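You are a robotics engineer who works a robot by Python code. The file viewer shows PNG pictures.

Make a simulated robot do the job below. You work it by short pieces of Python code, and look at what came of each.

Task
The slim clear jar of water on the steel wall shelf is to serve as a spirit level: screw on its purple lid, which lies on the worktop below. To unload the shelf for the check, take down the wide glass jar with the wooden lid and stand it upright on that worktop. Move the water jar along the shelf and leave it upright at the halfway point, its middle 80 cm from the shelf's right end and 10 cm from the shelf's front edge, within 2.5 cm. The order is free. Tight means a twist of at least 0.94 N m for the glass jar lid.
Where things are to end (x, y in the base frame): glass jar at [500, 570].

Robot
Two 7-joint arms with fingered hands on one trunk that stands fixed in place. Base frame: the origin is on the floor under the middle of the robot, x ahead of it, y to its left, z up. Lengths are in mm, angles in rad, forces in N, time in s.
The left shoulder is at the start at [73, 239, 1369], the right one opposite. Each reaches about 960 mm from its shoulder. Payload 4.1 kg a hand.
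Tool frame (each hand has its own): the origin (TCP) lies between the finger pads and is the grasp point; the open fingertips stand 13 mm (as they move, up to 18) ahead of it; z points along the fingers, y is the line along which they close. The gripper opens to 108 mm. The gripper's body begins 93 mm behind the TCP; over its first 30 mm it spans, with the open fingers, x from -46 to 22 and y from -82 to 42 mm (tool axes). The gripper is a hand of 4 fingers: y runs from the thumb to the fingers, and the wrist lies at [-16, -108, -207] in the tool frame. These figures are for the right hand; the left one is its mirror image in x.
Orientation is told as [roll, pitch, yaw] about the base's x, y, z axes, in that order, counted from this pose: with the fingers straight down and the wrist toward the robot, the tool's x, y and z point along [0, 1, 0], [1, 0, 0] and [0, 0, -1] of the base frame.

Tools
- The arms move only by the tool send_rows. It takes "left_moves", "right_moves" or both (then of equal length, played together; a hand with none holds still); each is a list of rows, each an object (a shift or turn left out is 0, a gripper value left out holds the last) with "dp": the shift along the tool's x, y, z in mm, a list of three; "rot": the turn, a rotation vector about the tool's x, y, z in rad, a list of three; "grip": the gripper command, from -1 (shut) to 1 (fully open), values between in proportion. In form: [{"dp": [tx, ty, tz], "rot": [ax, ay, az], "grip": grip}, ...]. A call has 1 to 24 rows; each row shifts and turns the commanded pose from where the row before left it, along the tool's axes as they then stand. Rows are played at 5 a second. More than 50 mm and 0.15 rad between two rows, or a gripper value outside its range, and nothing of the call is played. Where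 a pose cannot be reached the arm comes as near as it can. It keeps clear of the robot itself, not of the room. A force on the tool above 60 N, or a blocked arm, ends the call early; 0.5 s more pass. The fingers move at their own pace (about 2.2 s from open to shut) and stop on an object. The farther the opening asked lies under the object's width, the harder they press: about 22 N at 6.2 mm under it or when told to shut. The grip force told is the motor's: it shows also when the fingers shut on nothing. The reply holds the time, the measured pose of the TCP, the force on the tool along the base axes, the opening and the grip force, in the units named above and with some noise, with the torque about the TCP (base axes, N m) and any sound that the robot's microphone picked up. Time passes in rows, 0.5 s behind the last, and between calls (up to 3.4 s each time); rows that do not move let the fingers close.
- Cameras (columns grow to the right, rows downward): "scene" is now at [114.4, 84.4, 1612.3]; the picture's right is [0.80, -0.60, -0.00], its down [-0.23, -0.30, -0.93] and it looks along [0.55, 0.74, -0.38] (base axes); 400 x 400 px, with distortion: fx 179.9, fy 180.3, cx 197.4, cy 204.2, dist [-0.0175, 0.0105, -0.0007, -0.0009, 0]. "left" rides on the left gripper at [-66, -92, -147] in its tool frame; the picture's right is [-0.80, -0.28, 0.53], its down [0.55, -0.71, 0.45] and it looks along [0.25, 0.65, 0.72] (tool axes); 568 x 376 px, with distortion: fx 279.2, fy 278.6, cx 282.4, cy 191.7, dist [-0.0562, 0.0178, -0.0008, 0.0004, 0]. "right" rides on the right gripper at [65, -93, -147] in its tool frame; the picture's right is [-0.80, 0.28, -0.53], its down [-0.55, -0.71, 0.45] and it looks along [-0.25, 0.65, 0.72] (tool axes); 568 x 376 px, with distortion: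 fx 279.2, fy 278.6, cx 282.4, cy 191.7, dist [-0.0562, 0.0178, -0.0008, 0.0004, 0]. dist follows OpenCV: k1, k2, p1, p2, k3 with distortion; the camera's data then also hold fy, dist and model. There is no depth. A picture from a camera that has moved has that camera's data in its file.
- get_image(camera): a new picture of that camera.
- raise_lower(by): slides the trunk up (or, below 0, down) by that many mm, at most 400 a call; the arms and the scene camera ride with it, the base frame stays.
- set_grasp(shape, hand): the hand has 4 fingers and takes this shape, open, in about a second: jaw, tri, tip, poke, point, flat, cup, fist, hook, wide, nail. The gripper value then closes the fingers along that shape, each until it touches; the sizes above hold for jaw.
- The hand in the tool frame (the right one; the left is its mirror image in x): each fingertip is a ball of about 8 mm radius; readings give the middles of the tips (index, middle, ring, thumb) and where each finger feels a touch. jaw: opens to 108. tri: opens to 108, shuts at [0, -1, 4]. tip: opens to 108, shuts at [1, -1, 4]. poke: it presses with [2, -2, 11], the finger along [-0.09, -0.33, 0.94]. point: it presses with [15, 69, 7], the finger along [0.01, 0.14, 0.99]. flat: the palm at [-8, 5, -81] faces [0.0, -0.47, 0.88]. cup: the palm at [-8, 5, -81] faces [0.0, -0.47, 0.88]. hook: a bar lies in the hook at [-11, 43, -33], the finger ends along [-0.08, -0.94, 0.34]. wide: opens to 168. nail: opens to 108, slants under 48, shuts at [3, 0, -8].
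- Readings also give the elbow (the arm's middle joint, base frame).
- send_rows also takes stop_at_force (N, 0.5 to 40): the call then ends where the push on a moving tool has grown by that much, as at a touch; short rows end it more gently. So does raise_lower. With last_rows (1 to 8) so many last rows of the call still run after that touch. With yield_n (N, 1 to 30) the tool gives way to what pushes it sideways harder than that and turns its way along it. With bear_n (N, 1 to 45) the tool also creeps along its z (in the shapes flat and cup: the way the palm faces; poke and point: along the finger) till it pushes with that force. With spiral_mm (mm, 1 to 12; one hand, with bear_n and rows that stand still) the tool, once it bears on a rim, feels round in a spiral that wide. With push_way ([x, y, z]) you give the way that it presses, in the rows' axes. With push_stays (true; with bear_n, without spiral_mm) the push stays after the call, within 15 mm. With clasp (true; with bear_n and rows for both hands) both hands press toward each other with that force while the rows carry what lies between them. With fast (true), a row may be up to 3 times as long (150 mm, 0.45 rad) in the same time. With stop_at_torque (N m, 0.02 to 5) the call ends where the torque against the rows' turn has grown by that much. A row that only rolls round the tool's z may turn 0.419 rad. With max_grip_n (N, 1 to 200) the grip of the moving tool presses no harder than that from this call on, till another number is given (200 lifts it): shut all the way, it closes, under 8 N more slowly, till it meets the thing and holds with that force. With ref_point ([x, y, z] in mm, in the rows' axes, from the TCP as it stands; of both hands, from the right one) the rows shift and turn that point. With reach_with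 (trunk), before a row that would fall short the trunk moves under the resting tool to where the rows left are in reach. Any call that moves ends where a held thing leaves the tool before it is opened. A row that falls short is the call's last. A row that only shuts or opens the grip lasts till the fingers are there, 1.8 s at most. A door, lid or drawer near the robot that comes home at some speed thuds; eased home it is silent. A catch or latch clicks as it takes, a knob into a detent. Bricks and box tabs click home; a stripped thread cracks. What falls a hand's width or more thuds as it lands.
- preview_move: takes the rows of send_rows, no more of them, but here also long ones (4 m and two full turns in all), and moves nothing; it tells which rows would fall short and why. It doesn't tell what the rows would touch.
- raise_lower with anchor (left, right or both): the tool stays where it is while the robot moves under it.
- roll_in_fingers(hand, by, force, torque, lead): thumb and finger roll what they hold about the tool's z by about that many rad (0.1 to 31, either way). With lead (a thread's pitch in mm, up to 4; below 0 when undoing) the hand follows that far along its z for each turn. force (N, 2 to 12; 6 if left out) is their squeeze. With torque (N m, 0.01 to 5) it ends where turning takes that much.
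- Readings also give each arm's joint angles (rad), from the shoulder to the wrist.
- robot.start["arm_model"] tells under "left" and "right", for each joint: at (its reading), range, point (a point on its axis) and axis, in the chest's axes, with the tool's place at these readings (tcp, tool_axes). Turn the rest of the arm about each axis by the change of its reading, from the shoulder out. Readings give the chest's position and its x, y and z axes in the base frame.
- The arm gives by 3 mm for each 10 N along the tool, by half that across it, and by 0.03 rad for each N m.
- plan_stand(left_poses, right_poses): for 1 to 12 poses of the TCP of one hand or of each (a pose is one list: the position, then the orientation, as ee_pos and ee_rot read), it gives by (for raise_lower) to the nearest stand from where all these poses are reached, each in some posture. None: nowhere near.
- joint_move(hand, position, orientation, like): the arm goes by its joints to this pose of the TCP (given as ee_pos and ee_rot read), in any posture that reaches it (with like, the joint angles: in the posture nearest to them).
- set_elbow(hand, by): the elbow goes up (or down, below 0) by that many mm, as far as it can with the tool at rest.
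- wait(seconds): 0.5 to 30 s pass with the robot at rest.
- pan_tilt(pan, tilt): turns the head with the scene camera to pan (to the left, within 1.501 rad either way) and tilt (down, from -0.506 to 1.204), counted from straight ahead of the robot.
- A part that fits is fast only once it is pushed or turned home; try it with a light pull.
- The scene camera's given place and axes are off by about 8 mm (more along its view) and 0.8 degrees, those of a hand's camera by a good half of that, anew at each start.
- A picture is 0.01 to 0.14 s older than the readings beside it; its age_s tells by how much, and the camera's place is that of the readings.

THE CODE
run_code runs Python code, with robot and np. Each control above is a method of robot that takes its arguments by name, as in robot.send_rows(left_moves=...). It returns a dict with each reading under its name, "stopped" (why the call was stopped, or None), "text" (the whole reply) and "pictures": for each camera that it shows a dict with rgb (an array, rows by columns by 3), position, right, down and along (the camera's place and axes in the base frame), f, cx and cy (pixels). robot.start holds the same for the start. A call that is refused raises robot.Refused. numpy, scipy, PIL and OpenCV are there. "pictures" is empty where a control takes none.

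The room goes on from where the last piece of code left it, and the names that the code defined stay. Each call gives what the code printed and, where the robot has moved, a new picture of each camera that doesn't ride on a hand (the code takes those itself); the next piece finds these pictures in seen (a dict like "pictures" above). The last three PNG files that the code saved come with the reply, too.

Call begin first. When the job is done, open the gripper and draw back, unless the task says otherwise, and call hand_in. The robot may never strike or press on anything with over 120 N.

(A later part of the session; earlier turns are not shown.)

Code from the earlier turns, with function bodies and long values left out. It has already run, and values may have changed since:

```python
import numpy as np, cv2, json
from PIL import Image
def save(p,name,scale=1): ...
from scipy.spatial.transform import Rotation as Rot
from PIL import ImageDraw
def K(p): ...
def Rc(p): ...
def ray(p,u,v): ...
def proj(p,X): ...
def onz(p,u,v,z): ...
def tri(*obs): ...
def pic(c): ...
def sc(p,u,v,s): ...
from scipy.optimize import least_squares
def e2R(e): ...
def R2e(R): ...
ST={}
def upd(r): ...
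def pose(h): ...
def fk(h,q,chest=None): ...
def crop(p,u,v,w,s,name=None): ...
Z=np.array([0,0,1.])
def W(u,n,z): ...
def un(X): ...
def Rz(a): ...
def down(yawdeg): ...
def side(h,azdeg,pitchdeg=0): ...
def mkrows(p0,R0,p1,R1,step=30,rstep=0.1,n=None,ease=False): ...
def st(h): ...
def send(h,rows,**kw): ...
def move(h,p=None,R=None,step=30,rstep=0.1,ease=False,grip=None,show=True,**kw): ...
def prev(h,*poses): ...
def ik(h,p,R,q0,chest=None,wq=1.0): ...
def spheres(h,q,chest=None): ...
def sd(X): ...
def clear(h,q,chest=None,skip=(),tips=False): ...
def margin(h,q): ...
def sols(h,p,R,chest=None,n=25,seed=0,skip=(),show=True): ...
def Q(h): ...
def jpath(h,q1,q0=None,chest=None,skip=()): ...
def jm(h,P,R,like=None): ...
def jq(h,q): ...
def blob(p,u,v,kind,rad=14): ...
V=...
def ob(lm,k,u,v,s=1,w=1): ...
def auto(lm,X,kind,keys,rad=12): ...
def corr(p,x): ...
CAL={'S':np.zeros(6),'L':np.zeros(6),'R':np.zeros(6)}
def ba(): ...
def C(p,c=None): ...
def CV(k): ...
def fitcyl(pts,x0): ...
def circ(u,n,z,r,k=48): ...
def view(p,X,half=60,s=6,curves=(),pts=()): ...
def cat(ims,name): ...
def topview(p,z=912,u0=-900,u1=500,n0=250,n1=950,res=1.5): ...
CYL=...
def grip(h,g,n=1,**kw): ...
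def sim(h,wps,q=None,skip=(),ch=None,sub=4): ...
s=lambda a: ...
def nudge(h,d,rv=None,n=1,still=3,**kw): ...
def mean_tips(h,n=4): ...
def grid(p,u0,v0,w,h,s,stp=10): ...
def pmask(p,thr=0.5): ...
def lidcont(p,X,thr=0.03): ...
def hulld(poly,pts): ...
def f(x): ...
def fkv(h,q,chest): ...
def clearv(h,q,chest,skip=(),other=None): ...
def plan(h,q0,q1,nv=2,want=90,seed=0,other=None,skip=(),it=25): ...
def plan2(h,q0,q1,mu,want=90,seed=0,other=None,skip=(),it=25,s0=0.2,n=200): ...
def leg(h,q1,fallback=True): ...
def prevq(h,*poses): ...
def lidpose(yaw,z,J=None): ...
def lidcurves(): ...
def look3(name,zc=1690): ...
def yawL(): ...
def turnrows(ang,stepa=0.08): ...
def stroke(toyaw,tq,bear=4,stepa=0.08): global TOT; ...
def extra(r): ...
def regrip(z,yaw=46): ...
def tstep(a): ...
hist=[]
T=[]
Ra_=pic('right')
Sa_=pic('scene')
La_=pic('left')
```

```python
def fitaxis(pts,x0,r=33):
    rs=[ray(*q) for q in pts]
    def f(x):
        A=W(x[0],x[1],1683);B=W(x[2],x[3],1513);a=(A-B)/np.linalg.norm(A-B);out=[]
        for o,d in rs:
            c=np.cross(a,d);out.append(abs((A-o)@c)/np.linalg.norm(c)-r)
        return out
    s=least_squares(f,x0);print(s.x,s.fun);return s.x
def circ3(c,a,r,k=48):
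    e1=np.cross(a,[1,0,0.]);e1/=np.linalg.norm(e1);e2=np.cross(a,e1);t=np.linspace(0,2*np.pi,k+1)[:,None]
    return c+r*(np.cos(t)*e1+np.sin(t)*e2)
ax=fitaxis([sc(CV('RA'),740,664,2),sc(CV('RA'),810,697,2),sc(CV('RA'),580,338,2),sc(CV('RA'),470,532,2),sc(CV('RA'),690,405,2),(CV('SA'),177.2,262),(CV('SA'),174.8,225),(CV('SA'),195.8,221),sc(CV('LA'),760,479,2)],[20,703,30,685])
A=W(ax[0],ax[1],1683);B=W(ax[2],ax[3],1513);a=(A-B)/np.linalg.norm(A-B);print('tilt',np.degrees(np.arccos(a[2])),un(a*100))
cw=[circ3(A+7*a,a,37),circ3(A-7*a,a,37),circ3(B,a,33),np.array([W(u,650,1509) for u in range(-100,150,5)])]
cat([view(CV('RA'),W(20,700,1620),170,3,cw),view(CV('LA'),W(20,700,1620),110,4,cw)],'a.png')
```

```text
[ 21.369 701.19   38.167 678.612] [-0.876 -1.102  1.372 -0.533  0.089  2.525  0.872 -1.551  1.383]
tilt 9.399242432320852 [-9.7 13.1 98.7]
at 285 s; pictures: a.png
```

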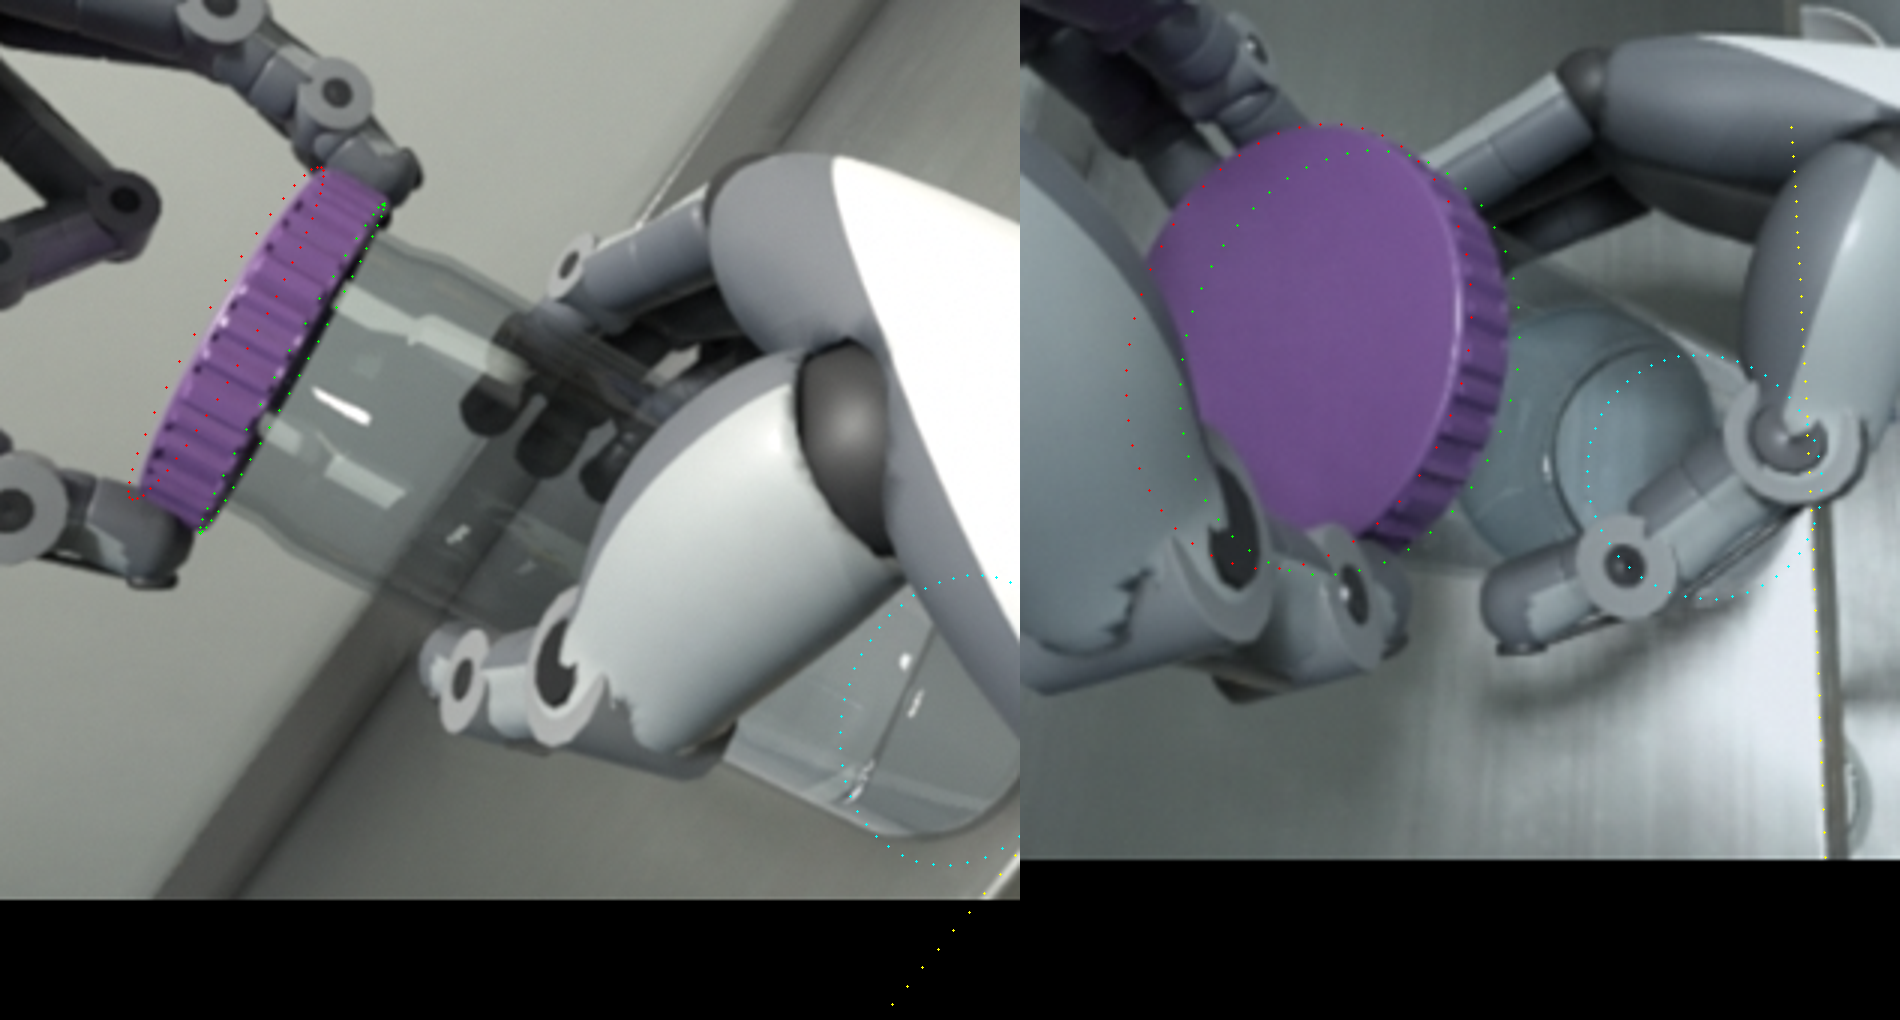

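```python
def rigid_rows(pivot,rv,shift,n):
    out={}
    for h in('left','right'):
        p0,R0=pose(h);pp,Rp=p0,R0;rows=[]
        for t in np.arange(1,n+1)/n:
            Rt=Rot.from_rotvec(rv*t).as_matrix();p=pivot+Rt@(p0-pivot)+shift*t;R=Rt@R0
            rows+=mkrows(pp,Rp,p,R,n=1);pp,Rp=p,R
        out[h+'_moves']=rows
    return out
rv=np.cross(a,Z);rv=rv/np.linalg.norm(rv)*np.radians(8.6)
rows=rigid_rows(A,rv,W(0,10,2),14)
print(robot.preview_move(**rows)['text'])
for h in('left','right'):
    p0,R0=pose(h);Rt=Rot.from_rotvec(rv).as_matrix();q=sim(h,[(A+Rt@(p0-A)+W(0,10,2),Rt@R0,1423)],skip=('water',))
```

```text
every row is in reach
left fingertips at the last pose, as now bent (base frame): [[555.0, 469.0, 1683.0], [561.0, 486.0, 1686.0], [519.0, 506.0, 1763.0], [478.0, 504.0, 1687.0]]
right fingertips at the last pose, as now bent (base frame): [[550.0, 508.0, 1635.0], [548.0, 510.0, 1616.0], [550.0, 508.0, 1599.0], [487.0, 506.0, 1622.0]]
[  21.6  710.  1690.3] 1423 [-0.31  2.31  0.97  1.32  2.1  -1.52 -0.01] err 0.0 elb [-263.  459. 1687.] (189, 'fore', 'shelf')
[   6.  724. 1624.] 1423 [ 2.07 -0.02 -1.11  1.1  -2.85  0.65  0.  ] err 0.0 elb [ 303.  256. 1584.] (44, 'hand', 'shelf')
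at 285 s; pictures: scene
```

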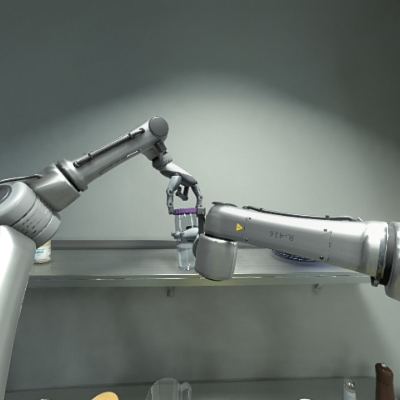

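```python
rv2=(Rot.from_rotvec([0,0,np.radians(5)])*Rot.from_rotvec(rv)).as_rotvec();sh=W(8,10,2)
for h in('right',):
    p0,R0=pose(h);Rt=Rot.from_rotvec(rv2).as_matrix();q=sim(h,[(A+Rt@(p0-A)+sh,Rt@R0,1423)],skip=('water',))
rows=rigid_rows(A,rv2,sh,16)
t=robot.preview_move(**rows)['text'];print(t.split('\n')[0])
if 'every row' in t:
    r=upd(robot.send_rows(**rows,stop_at_force=10));extra(r);print(r['stopped']);st('left');st('right');print(ST['left_touch'],ST['right_touch'])
Ra_=pic('right');Sa_=pic('scene');La_=pic('left');V.update(RA=Ra_,SA=Sa_,LA=La_)
A2=A+sh;j=un(A2);cw=[circ(j[0],j[1],j[2]+7,37),circ(j[0],j[1],j[2]-7,37),circ(j[0],j[1],1516,33),np.array([W(u,650,1509) for u in range(-100,150,5)])]
cat([view(CV('RA'),W(20,700,1620),170,3,cw),view(CV('LA'),W(20,700,1620),110,4,cw)],'a.png');view(CV('SA'),W(j[0],j[1],1600),45,10,cw).save('s.png')
```

```text
[  13.   722.6 1624. ] 1423 [ 2.03  0.01 -1.1   1.1  -2.82  0.52 -0.05] err 0.0 elb [ 320.  254. 1576.] (43, 'hand', 'shelf')
every row is in reach
None
left t 288.9 unz [  30.7  712.5 1690.1] rot [0.141, 0.001, -0.185] F [1.7, -4.5, -0.9] T [-0.19, -0.38, -0.02] w 64.8 gf 21.5 q [-0.286, 2.327, 0.941, 1.363, 2.063, -1.513, 0.105] elb [-259.6  452.5 1693.4] chest z 1422.2
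right t 288.9 unz [  16.   722.4 1621.6] rot [1.71, -0.017, 0.118] F [-1.9, 4.2, -3.5] T [-0.05, 0.25, -0.01] w 46.0 gf 21.8 q [2.023, 0.028, -1.1, 1.136, -2.82, 0.538, -0.047] elb [ 328.   248.6 1577.4] chest z 1422.2
[[-8.4, 38.9, 4.7], [7.9, 37.9, 3.5], None, [5.6, -36.6, 3.0]] [[11.3, 30.2, -0.8], [-7.7, 26.0, 0.0], [-25.7, 28.6, -7.3], [-1.7, -29.4, -8.7]]
at 289 s; pictures: scene, a.png, s.png
```

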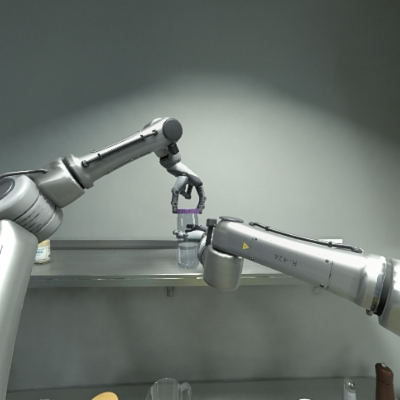

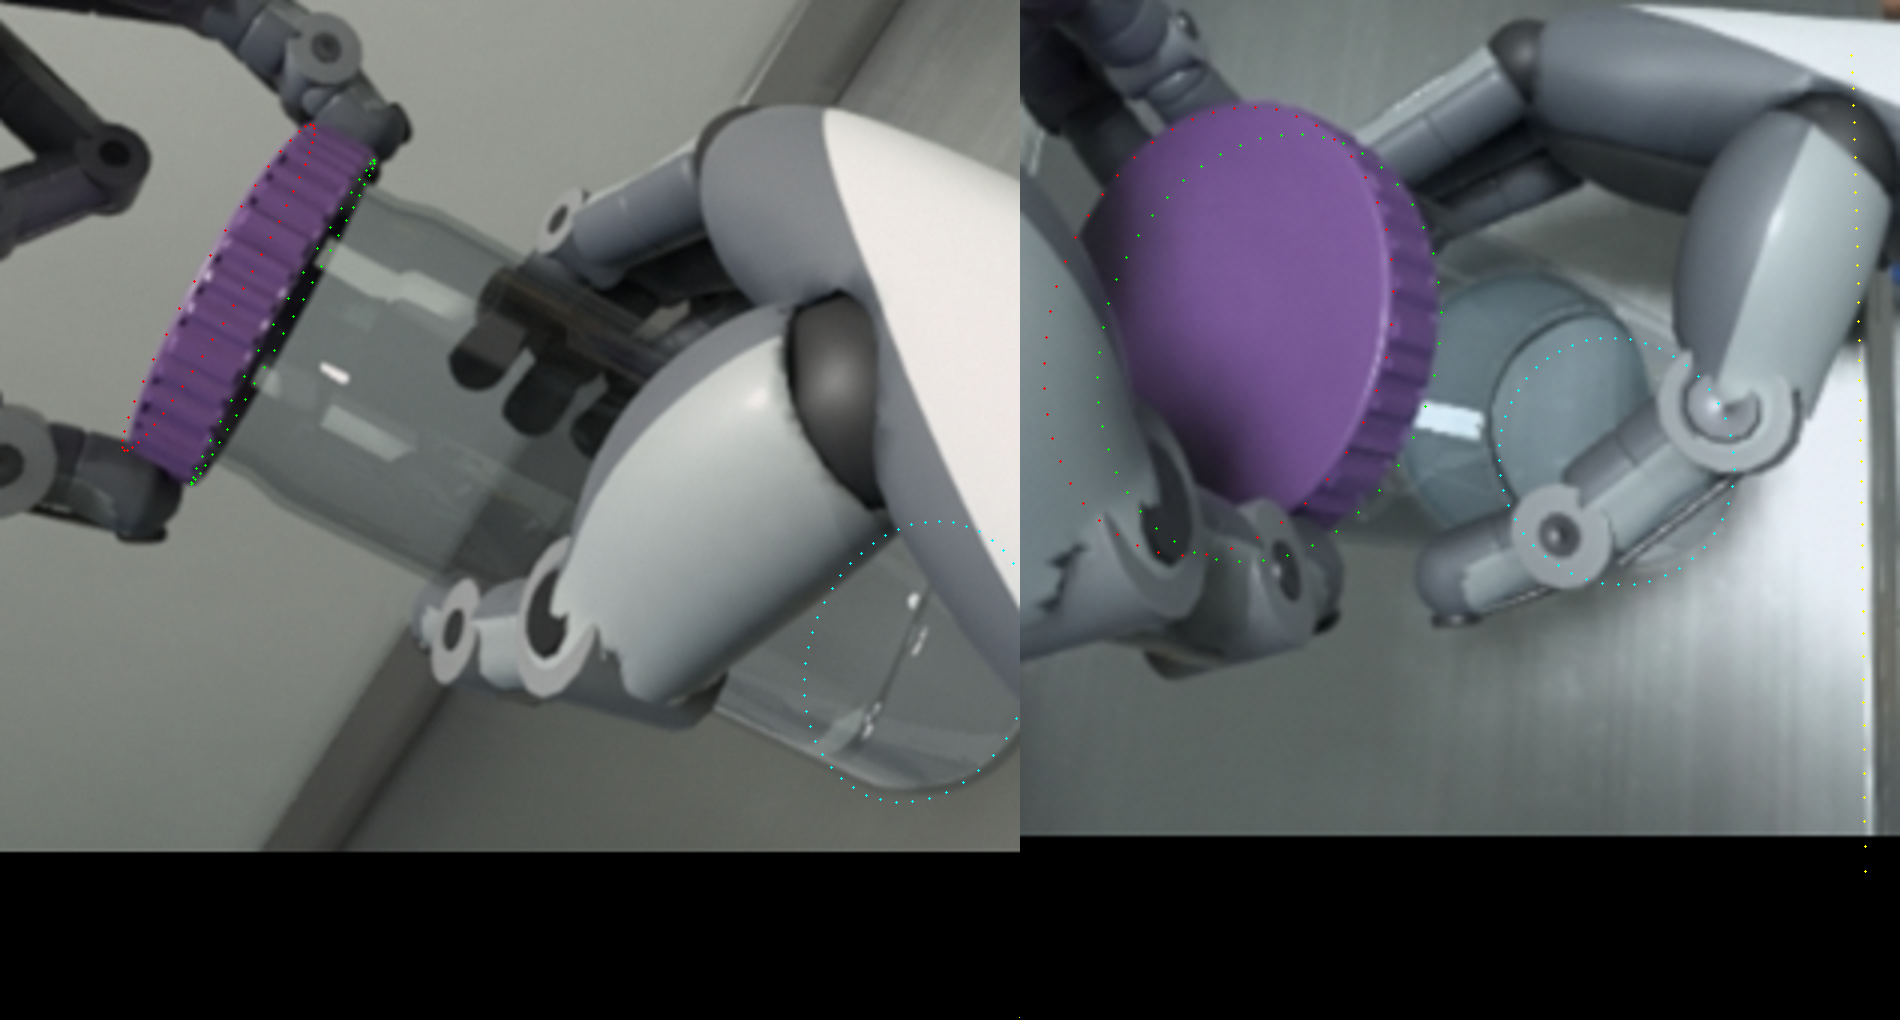

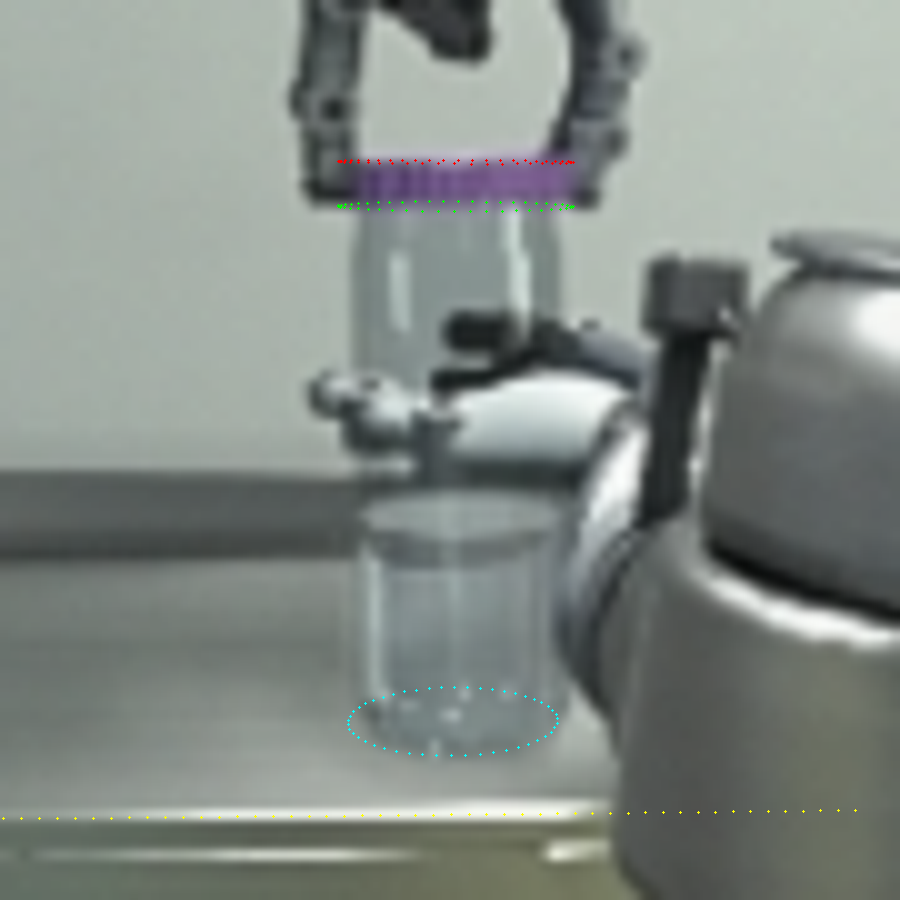

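```python
def both(d,still=3,**kw):
    rows={}
    for h in('left','right'):
        p,R=pose(h);rows[h+'_moves']=[{'dp':(R.T@np.array(d,float)).tolist()}]+[{}]*still
    r=upd(robot.send_rows(**rows,**kw));extra(r);return r
for i in range(9):
    r=both([0,0,-1]);f=r['left_mean force'][2]+r['right_mean force'][2];print(round(f,1),ST['left_ee_pos'][2],ST['right_ee_pos'][2])
    if f>-0.8: break
```

```text
-3.9 1688.1 1620.0
-1.8 1688.4 1620.4
0.1 1688.2 1620.3
at 293 s; pictures: scene
```

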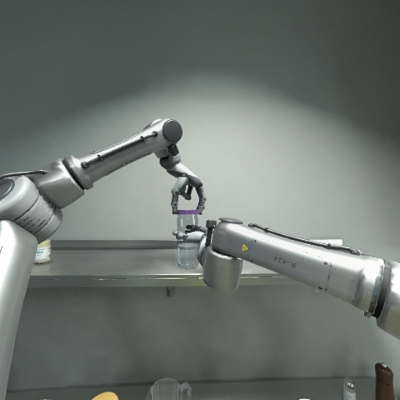

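```python
r=send('right',[{'grip':g} for g in (-0.15,-0.05,0.05,0.15,0.3,0.6,1.0)]);st('right');st('left')
r=send('left',[{'grip':g} for g in (0.2,0.28,0.36,0.5,0.75)]);st('left')
upd(robot.wait(seconds=1))
Ra_=pic('right');Sa_=pic('scene');La_=pic('left');V.update(RA=Ra_,SA=Sa_,LA=La_)
def fitlid(keys,x0):
    cs={}
    for k in keys:
        p=CV(k);c=lidcont(p,W(x0[0],x0[1],x0[2]));cs[k]=c
    def f(x): return np.concatenate([hulld(proj(CV(k),np.r_[circ(x[0],x[1],x[2]+6.3,37.2,90),circ(x[0],x[1],x[2]-6.8,37.2,90)]),cs[k])*(1 if k[0]!='S' else 1) for k in keys])
    s=least_squares(f,x0,diff_step=1e-4,loss='cauchy',f_scale=.7);print(s.x,np.median(np.abs(s.fun)));return s.x
j=fitlid(['RA','LA','SA'],[29,711,1683])
cw=[circ(j[0],j[1],j[2]+7,37),circ(j[0],j[1],j[2]-7,37),circ(j[0],j[1],1514,33)]
cat([view(CV('RA'),W(20,700,1620),170,3,cw),view(CV('LA'),W(20,700,1620),110,4,cw)],'a.png');view(CV('SA'),W(j[0],j[1],1600),45,10,cw).save('s.png')
```

```text
right t 296.5 unz [  17.7  722.2 1620.8] rot [1.714, -0.022, 0.12] F [-0.3, -0.1, 0.9] T [-0.02, -0.05, 0.01] w 104.3 gf 0.1 q [2.012, 0.024, -1.096, 1.138, -2.841, 0.536, -0.045] elb [ 329.2  249.7 1575.2] chest z 1422.9
left t 296.5 unz [  28.6  710.5 1686.8] rot [0.145, 0.01, -0.184] F [0.3, -1.3, 0.3] T [-0.13, -0.09, -0.02] w 67.0 gf 21.9 q [-0.288, 2.323, 0.937, 1.365, 2.061, -1.517, 0.103] elb [-262.1  451.2 1691.8] chest z 1422.9
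left t 298.3 unz [  28.2  710.7 1686.4] rot [0.145, 0.014, -0.182] F [1.2, 0.1, 0.6] T [0.01, -0.02, 0.04] w 95.1 gf 0.0 q [-0.288, 2.327, 0.935, 1.365, 2.061, -1.518, 0.103] elb [-259.5  454.7 1693.4] chest z 1422.9
[  27.842  711.687 1681.536] 0.5429342530852779
at 299 s; pictures: scene, a.png, s.png
```

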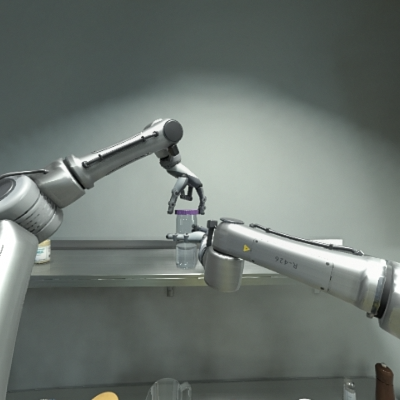

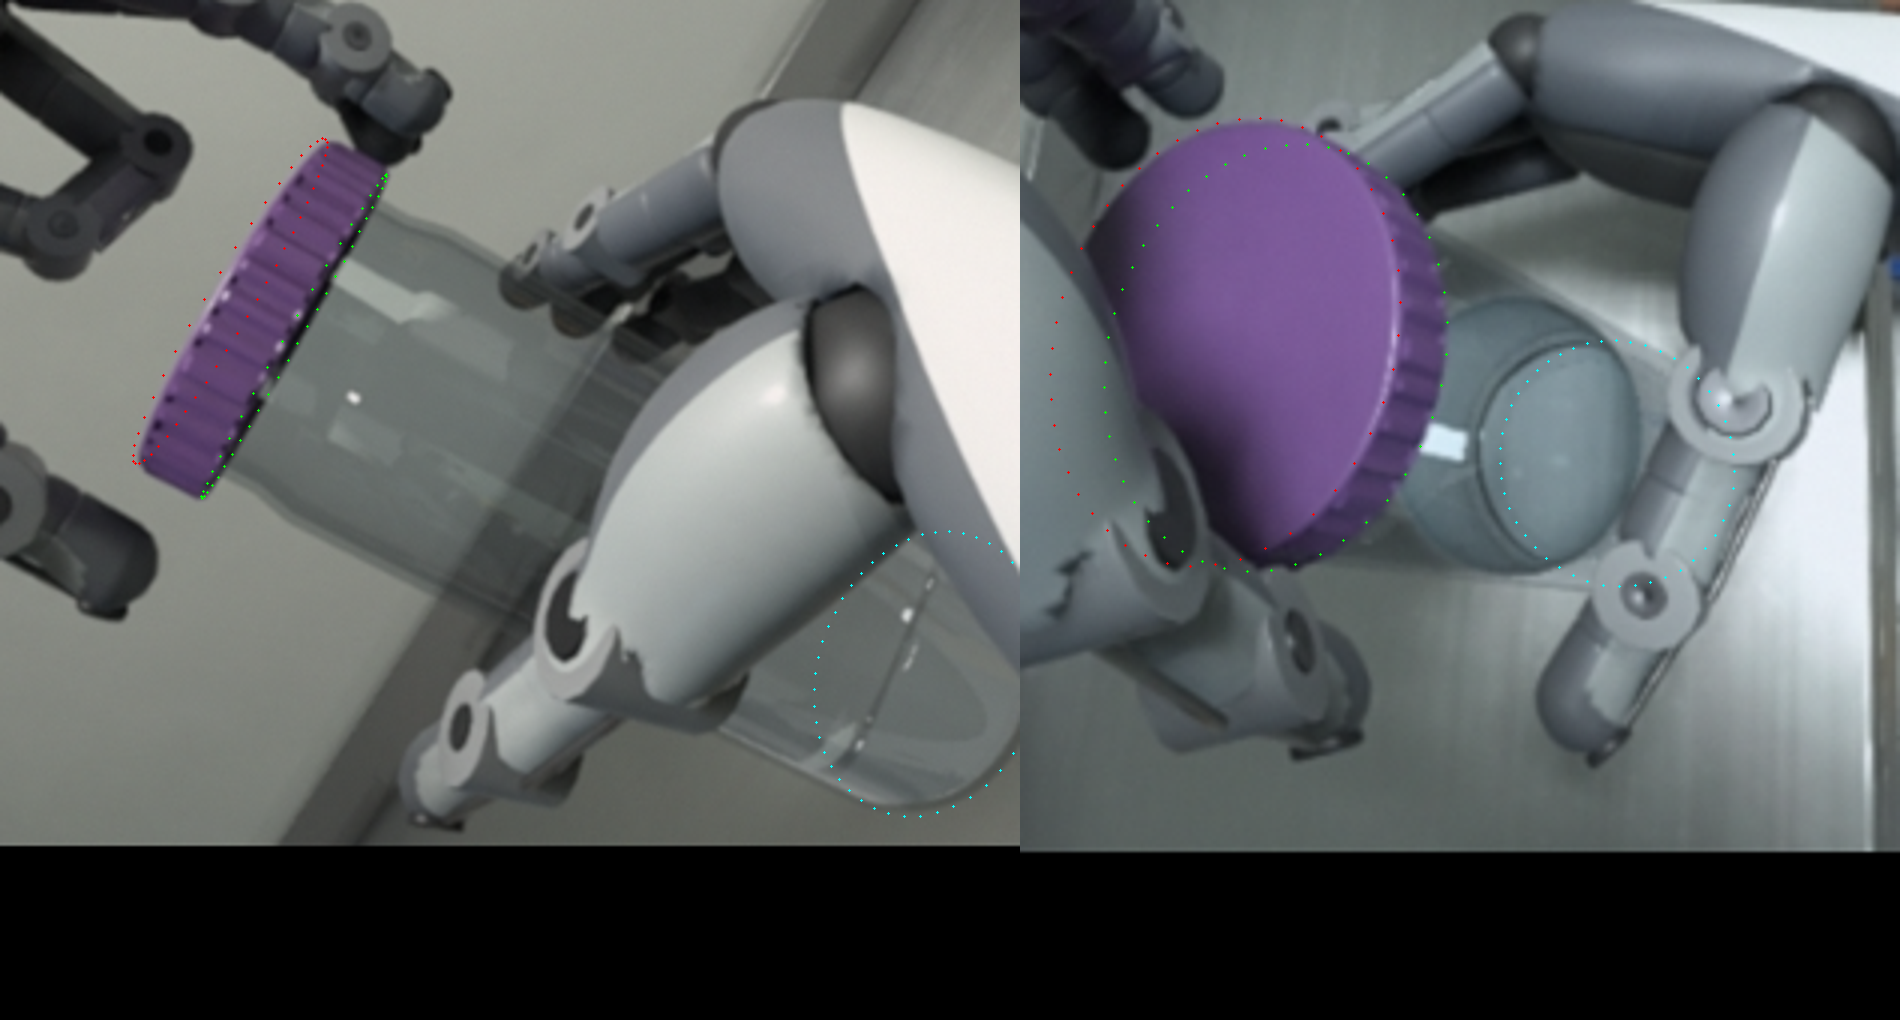

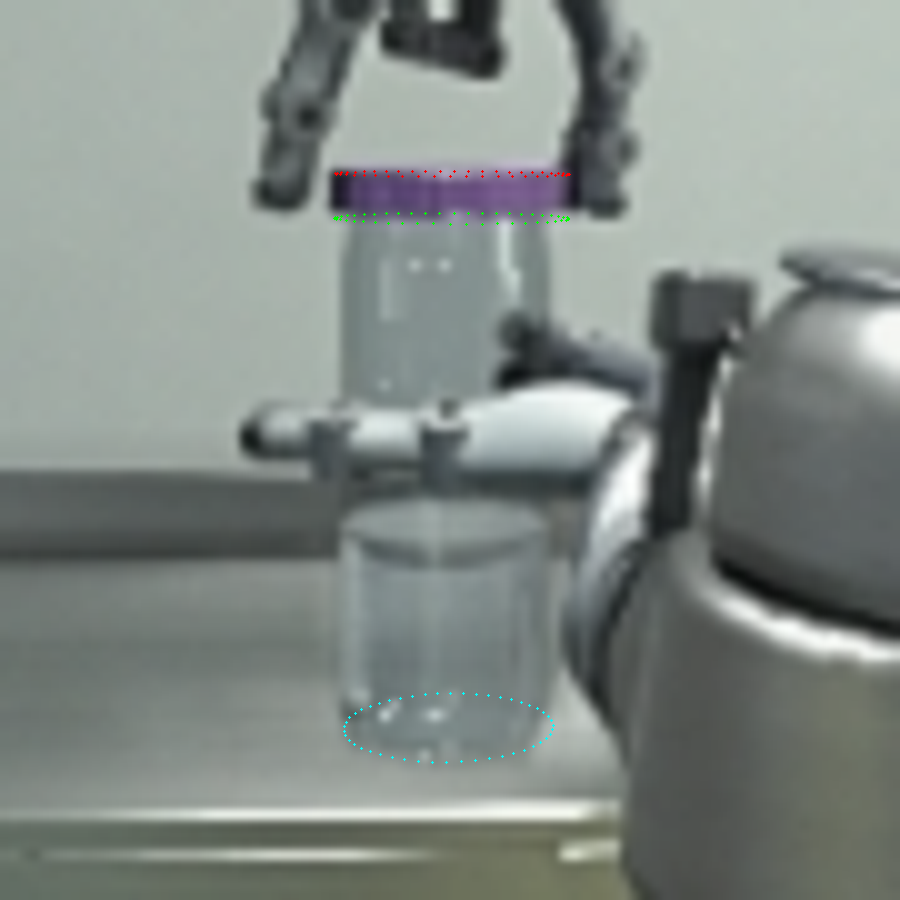

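```python
JC=W(28.2,711.5,0);CYL['water']=(28.2,711.5,1510,1689,37)
move('left',*lidpose(35,1686),step=5,rstep=0.06)
upd(robot.wait(seconds=0.5));d=lidpose(35,1686)[0]-pose('left')[0]
if np.linalg.norm(d)>0.9: nudge('left',d,still=2)
r=send('left',[{'grip':0.5},{'grip':0.4},{'grip':0.3},{'grip':-1},{},{}]);st('left');print(ST['left_touch'])
AZ=93;RH=side('right',AZ,0);dH=RH[:,2];yH=RH[:,1]
P1=JC+1612*Z+20*dH-3*yH;P2=JC+1612*Z+52*dH-3*yH
print(prevq('right',(P1,RH),(P2,RH)))
move('right',P1,RH,step=4,rstep=0.03,stop_at_force=2.5)
upd(robot.wait(seconds=0.5));st('right')
La_=pic('left');save(La_,'l.png',2)
```

```text
left t 302.4 unz [  30.2  709.6 1685.4] rot [0.0, -0.005, 0.606] F [0.5, 0.0, -0.4] T [0.02, -0.02, 0.05] w 95.3 gf 0.0 q [-0.208, 2.402, 0.78, 1.478, 1.864, -1.607, 0.939] elb [-250.9  436.7 1712.7] chest z 1422.8
left t 306.3 unz [  29.9  709.9 1685.3] rot [0.001, -0.001, 0.607] F [0.4, 0.6, 0.0] T [-0.05, 0.04, 0.01] w 67.4 gf 22.1 q [-0.209, 2.405, 0.782, 1.473, 1.866, -1.607, 0.934] elb [-246.9  432.7 1711.6] chest z 1422.8
[[-7.9, 35.9, 3.4], [9.0, 37.4, 4.0], None, [4.4, -36.9, 2.6]]
every row is in reach
right t 308.0 unz [  10.3  720.7 1612.1] rot [1.576, -0.005, 0.052] F [0.0, 0.1, 0.6] T [-0.02, -0.01, 0.01] w 104.3 gf 0.1 q [2.142, 0.04, -1.204, 1.093, -2.562, 0.579, -0.178] elb [ 310.8  240.8 1613.6] chest z 1422.8
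right t 308.5 unz [  10.1  720.5 1612. ] rot [1.576, -0.005, 0.052] F [0.3, 0.2, -1.0] T [0.03, 0.01, -0.01] w 104.3 gf 0.0 q [2.142, 0.04, -1.204, 1.094, -2.562, 0.581, -0.178] elb [ 310.8  240.8 1613.6] chest z 1422.8
at 309 s; pictures: scene, l.png
```

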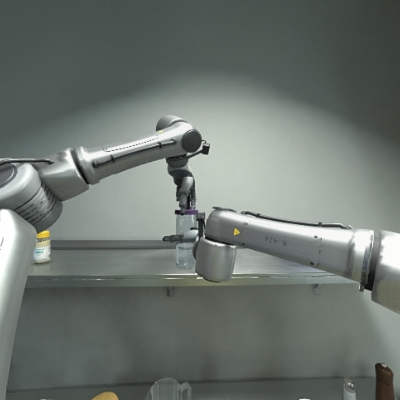

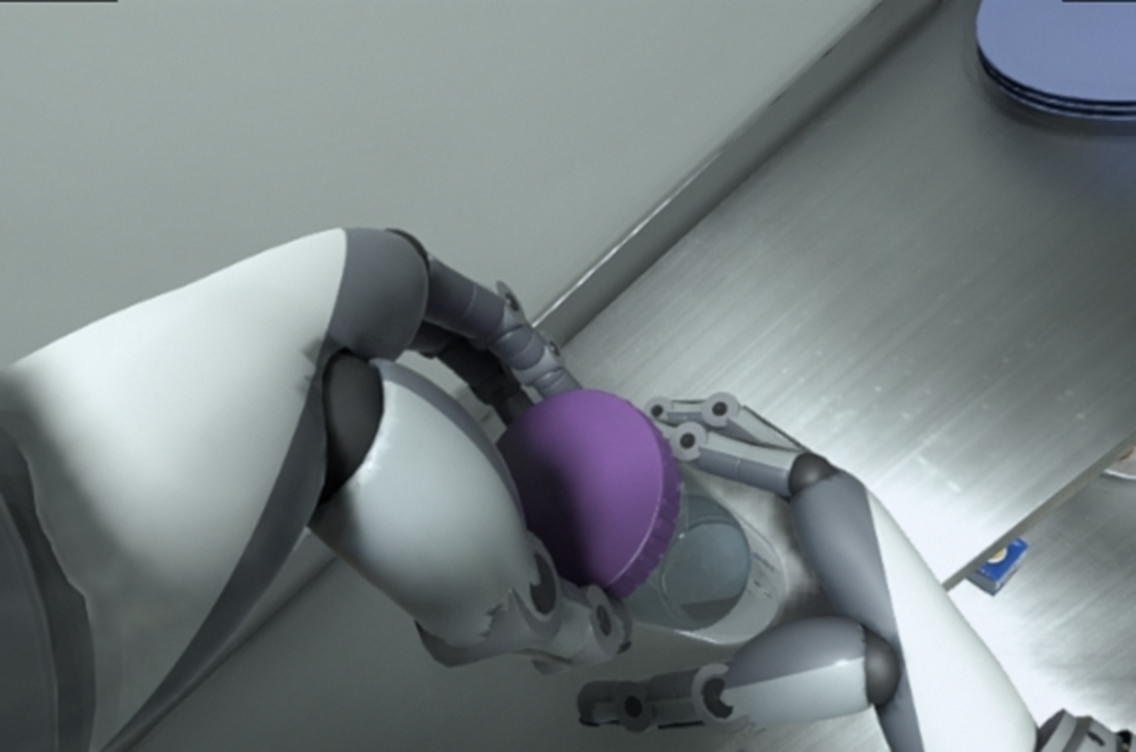

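```python
def section(p,name=None,xs=5):
    P,R=pose('right');res=0.25
    yy,zz=np.meshgrid(np.arange(-90,90,res),np.arange(40,-130,-res))
    X=P+xs*R[:,0]+yy[...,None]*R[:,1]+zz[...,None]*R[:,2]
    q=proj(p,X.reshape(-1,3)).reshape(*yy.shape,2).astype('float32')
    im=Image.fromarray(cv2.remap(p['rgb'],q[...,0],q[...,1],cv2.INTER_CUBIC));d=ImageDraw.Draw(im)
    for y in range(-80,90,20):
        for z in range(-120,40,20):
            a,b=(y+90)/res,(40-z)/res;d.ellipse([a-2,b-2,a+2,b+2],fill='yellow')
            if y%40==0 and z%40==0: d.text((a+3,b),f'{y},{z}',fill='yellow')
    c=R.T@(JC+P[2]*Z-P);a,b=(c[1]+90)/res,(40-c[2])/res;rr=33/res;d.ellipse([a-rr,b-rr,a+rr,b+rr],outline='red');print('jar in right tool',c)
    return im
i1=section(corr(La_,CAL['L']))
r=move('right',P2,RH,step=1.5,stop_at_force=2)
r=upd(robot.wait(seconds=0.6));st('right');st('left');print(r.get('right_touch'),r['right_mean force'],r['left_mean force'])
La_=pic('left');i2=section(corr(La_,CAL['L']));cat([i1,i2],'a.png')
```

```text
jar in right tool [  0.074   5.444 -19.443]
  >> stopped in row 16 (right hand): the force on the tool changed by as much as was asked; the commanded pose now lies on the row's line, as far along as the tool got
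STOPPED stopped in row 16 (right hand): the force on the tool changed by as much as was asked; the commanded pose now lies on the row's line, as far along as the tool got
right t 312.3 unz [  -3.7  737.2 1613.2] rot [1.573, 0.0, 0.05] F [-0.3, -0.7, 0.5] T [-0.01, 0.01, 0.05] w 104.3 gf 0.1 q [2.108, -0.038, -1.112, 0.972, -2.529, 0.56, -0.333] elb [ 290.5  252.9 1591. ] chest z 1421.0
right t 312.9 unz [  -3.5  737.3 1613.2] rot [1.572, -0.002, 0.05] F [1.1, -0.2, 0.3] T [0.01, 0.04, 0.04] w 104.3 gf 0.1 q [2.108, -0.038, -1.112, 0.972, -2.531, 0.56, -0.333] elb [ 290.5  252.9 1591. ] chest z 1421.0
left t 312.9 unz [  29.7  709.9 1685.3] rot [0.001, -0.003, 0.607] F [-1.1, 0.4, 0.3] T [-0.01, 0.0, 0.04] w 64.5 gf 22.3 q [-0.211, 2.409, 0.782, 1.466, 1.868, -1.609, 0.93] elb [-246.5  432.7 1713.6] chest z 1421.0
[[10.4, 32.7, -50.4], None, None, None] [0.76, -0.42, 0.1] [-0.42, 0.53, 0.08]
jar in right tool [  0.045   2.111 -40.79 ]
at 313 s; pictures: scene, a.png
```

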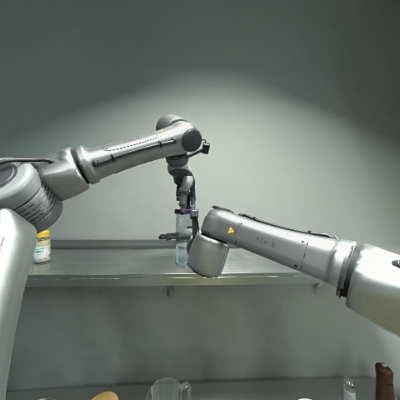

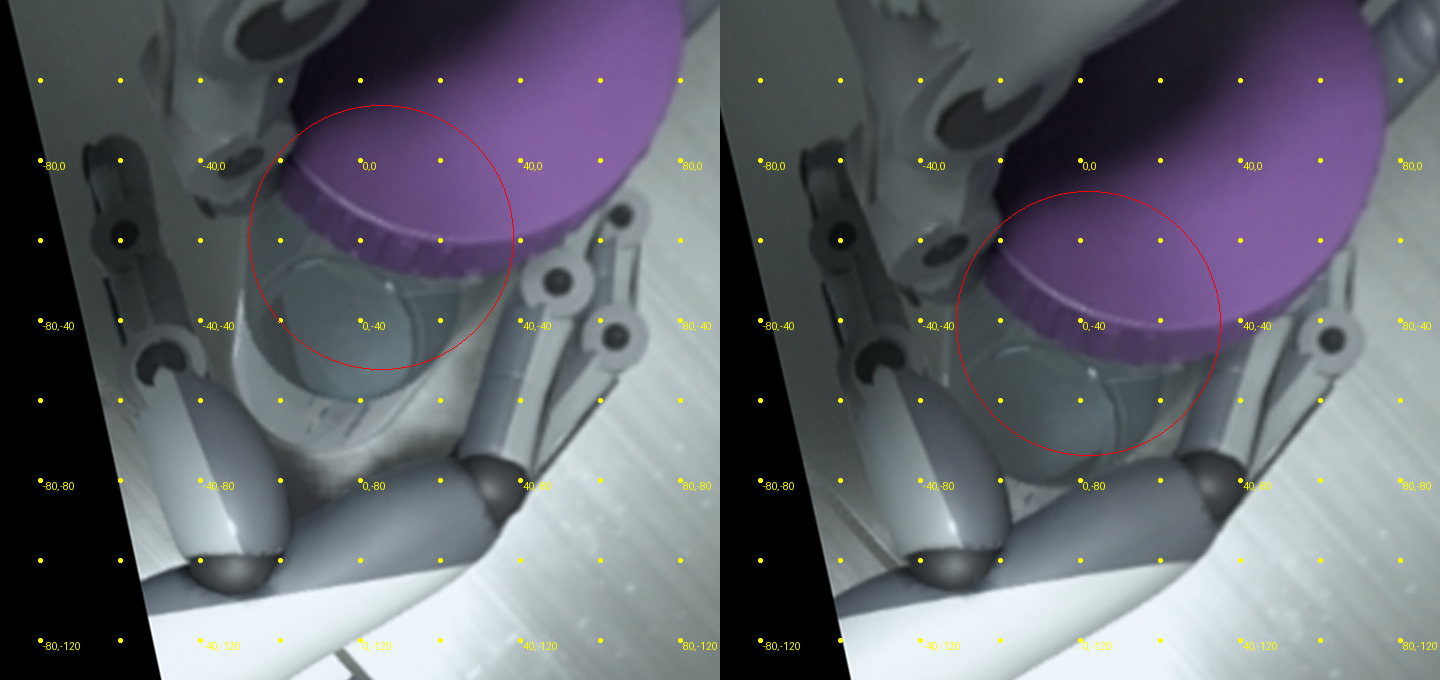

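```python
r=nudge('right',3*dH+1.5*yH,n=2);print(r.get('right_touch'),r['right_mean force'],r['left_mean force'])
for gs in ((0.7,0.4,0.2),(0.0,-0.2),(-0.4,-0.6),(-1,-1,-1)):
    r=send('right',[{'grip':g} for g in gs]+[{},{}])
    print(ST['right_gripper_width'],ST['right_grip_force'],r.get('right_touch'),r['right_mean force'],r['left_mean force'],ST['right_fingertips'])
    if np.linalg.norm(r['left_mean force'])>8: break
La_=pic('left');i2=section(corr(La_,CAL['L']));i2.save('a.png');save(pic('right'),'r.png',2)
```

```text
[[10.1, 32.7, -52.9], None, None, None] [0.42, -0.6, 0.02] [-0.69, 1.05, 0.01]
64.0 0.2 None [-0.03, -0.03, 0.11] [-0.34, 0.44, 0.1] [[9.4, 39.7, 4.0], [-10.1, 39.6, 3.6], [-26.5, 40.8, 0.4], [-3.6, -40.6, 3.2]]
42.1 2.4 [[10.5, 31.8, -53.3], None, None, [-0.8, -30.7, -34.2]] [0.66, 0.19, -0.06] [-0.63, 0.31, -0.15] [[8.7, 27.8, 4.0], [-9.6, 27.6, 3.4], [-27.5, 25.6, -0.2], [-2.0, -26.6, 1.7]]
39.4 22.0 [[11.5, 33.0, -52.9], None, [-30.8, 32.7, -53.6], [-0.1, -29.6, -35.2]] [1.07, -0.15, -0.09] [-1.22, 0.14, 0.02] [[8.4, 25.0, 2.8], [-10.0, 22.1, 2.0], [-27.5, 25.6, -0.2], [-1.0, -21.3, 1.0]]
39.7 22.4 [[12.0, 33.1, -52.3], None, None, [-0.6, -29.8, -35.0]] [0.41, -0.05, -0.06] [-0.78, 0.14, 0.1] [[8.4, 23.5, 2.9], [-10.0, 22.1, 2.0], [-27.1, 25.0, -0.8], [-1.0, -21.3, 1.0]]
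jar in right tool [  0.244   2.655 -43.921]
at 322 s; pictures: scene, a.png, r.png
```

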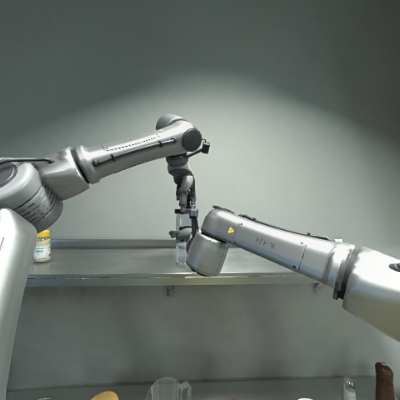

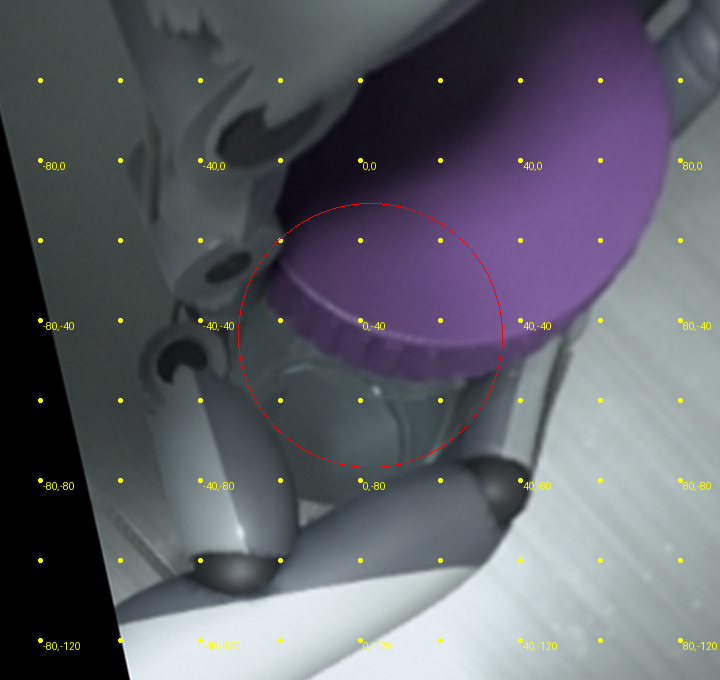

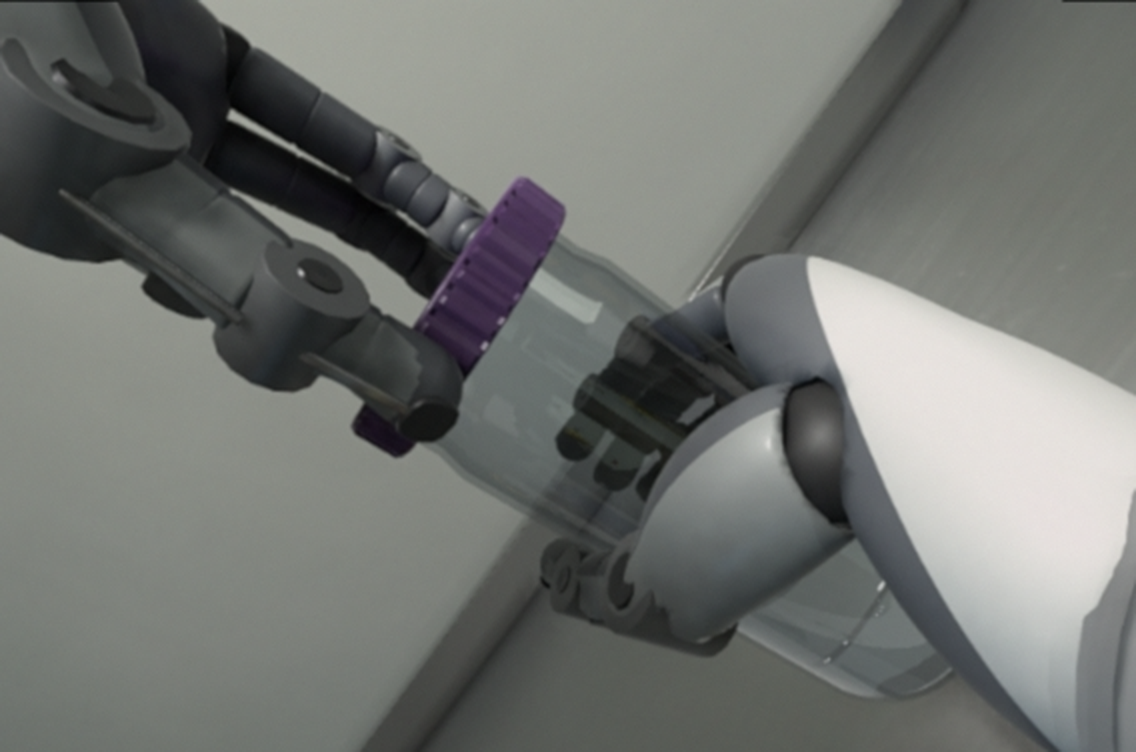

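```python
LC=np.array([1.8,0.6,0])
def tighten(goal,nmax=24,a=0.025):
    hist=[]
    for i in range(nmax):
        r=tstep(a);t=(ST['left_ft_torque'][2]-ST['right_ft_torque'][2])/2;hist.append(t)
        if r['stopped'] or t>goal or yawL()<-27: break
        if hist[-1]<max(hist)-0.1: print('drop');break
        if len(hist)>5 and hist[-1]<max(hist[:-4])+0.02: print('plateau');break
    print(r.get('left_touch'),r.get('right_touch'))
tighten(1.13)
La_=pic('left');i2=section(corr(La_,CAL['L']));i2.save('a.png');save(pic('right'),'r.png',2)
```

```text
yawL 33.7 yawR 0.047  TL [0.04, -0.05, 0.15] TR [0.12, 0.14, -0.08] FL [-0.8, -0.2, 0.4] FR [1.4, -0.1, -0.1]  wL 63.9 wR 40.0
yawL 32.5 yawR 0.045  TL [-0.01, 0.01, 0.21] TR [0.13, 0.13, -0.2] FL [0.2, -0.1, -0.1] FR [-0.2, 0.0, 0.2]  wL 63.6 wR 39.8
yawL 30.9 yawR 0.040  TL [-0.01, -0.01, 0.31] TR [0.14, 0.11, -0.26] FL [-1.0, 0.2, 0.6] FR [0.6, 0.2, -0.3]  wL 63.7 wR 38.9
yawL 29.8 yawR 0.039  TL [-0.02, 0.02, 0.33] TR [0.15, 0.06, -0.34] FL [-0.9, -0.2, 0.1] FR [1.0, -0.5, 0.5]  wL 64.1 wR 40.1
yawL 28.5 yawR 0.037  TL [0.0, -0.01, 0.5] TR [0.2, 0.13, -0.43] FL [-2.0, 1.1, 0.2] FR [2.1, -0.6, 0.5]  wL 64.2 wR 39.1
yawL 27.2 yawR 0.034  TL [-0.02, 0.0, 0.61] TR [0.24, 0.19, -0.51] FL [-2.5, 1.1, -0.1] FR [1.5, -0.6, 0.5]  wL 64.2 wR 39.7
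yawL 25.8 yawR 0.029  TL [-0.01, 0.03, 0.77] TR [0.26, 0.13, -0.69] FL [-2.2, 1.8, 0.4] FR [2.1, -1.5, 0.4]  wL 63.4 wR 39.3
yawL 24.9 yawR 0.027  TL [0.0, 0.0, 0.79] TR [0.32, 0.1, -0.76] FL [-1.1, 1.8, -0.1] FR [1.9, -0.9, 0.9]  wL 63.5 wR 39.3
yawL 23.3 yawR 0.029  TL [0.03, 0.01, 0.73] TR [0.21, 0.12, -0.64] FL [-2.6, -0.3, 0.8] FR [2.8, 0.0, 0.0]  wL 62.8 wR 38.6
yawL 21.7 yawR 0.030  TL [0.03, 0.02, 0.67] TR [0.21, 0.16, -0.62] FL [-1.7, 1.5, 0.8] FR [0.9, -0.3, -0.4]  wL 63.0 wR 38.6
drop
[[-7.8, 35.7, 3.7], [8.8, 36.9, 4.0], None, [2.4, -37.8, 2.2]] [[11.5, 31.4, -56.7], None, [-30.6, 30.8, -60.4], [-0.1, -29.4, -32.0]]
jar in right tool [  0.398   1.952 -43.21 ]
at 335 s; pictures: scene, a.png, r.png
```

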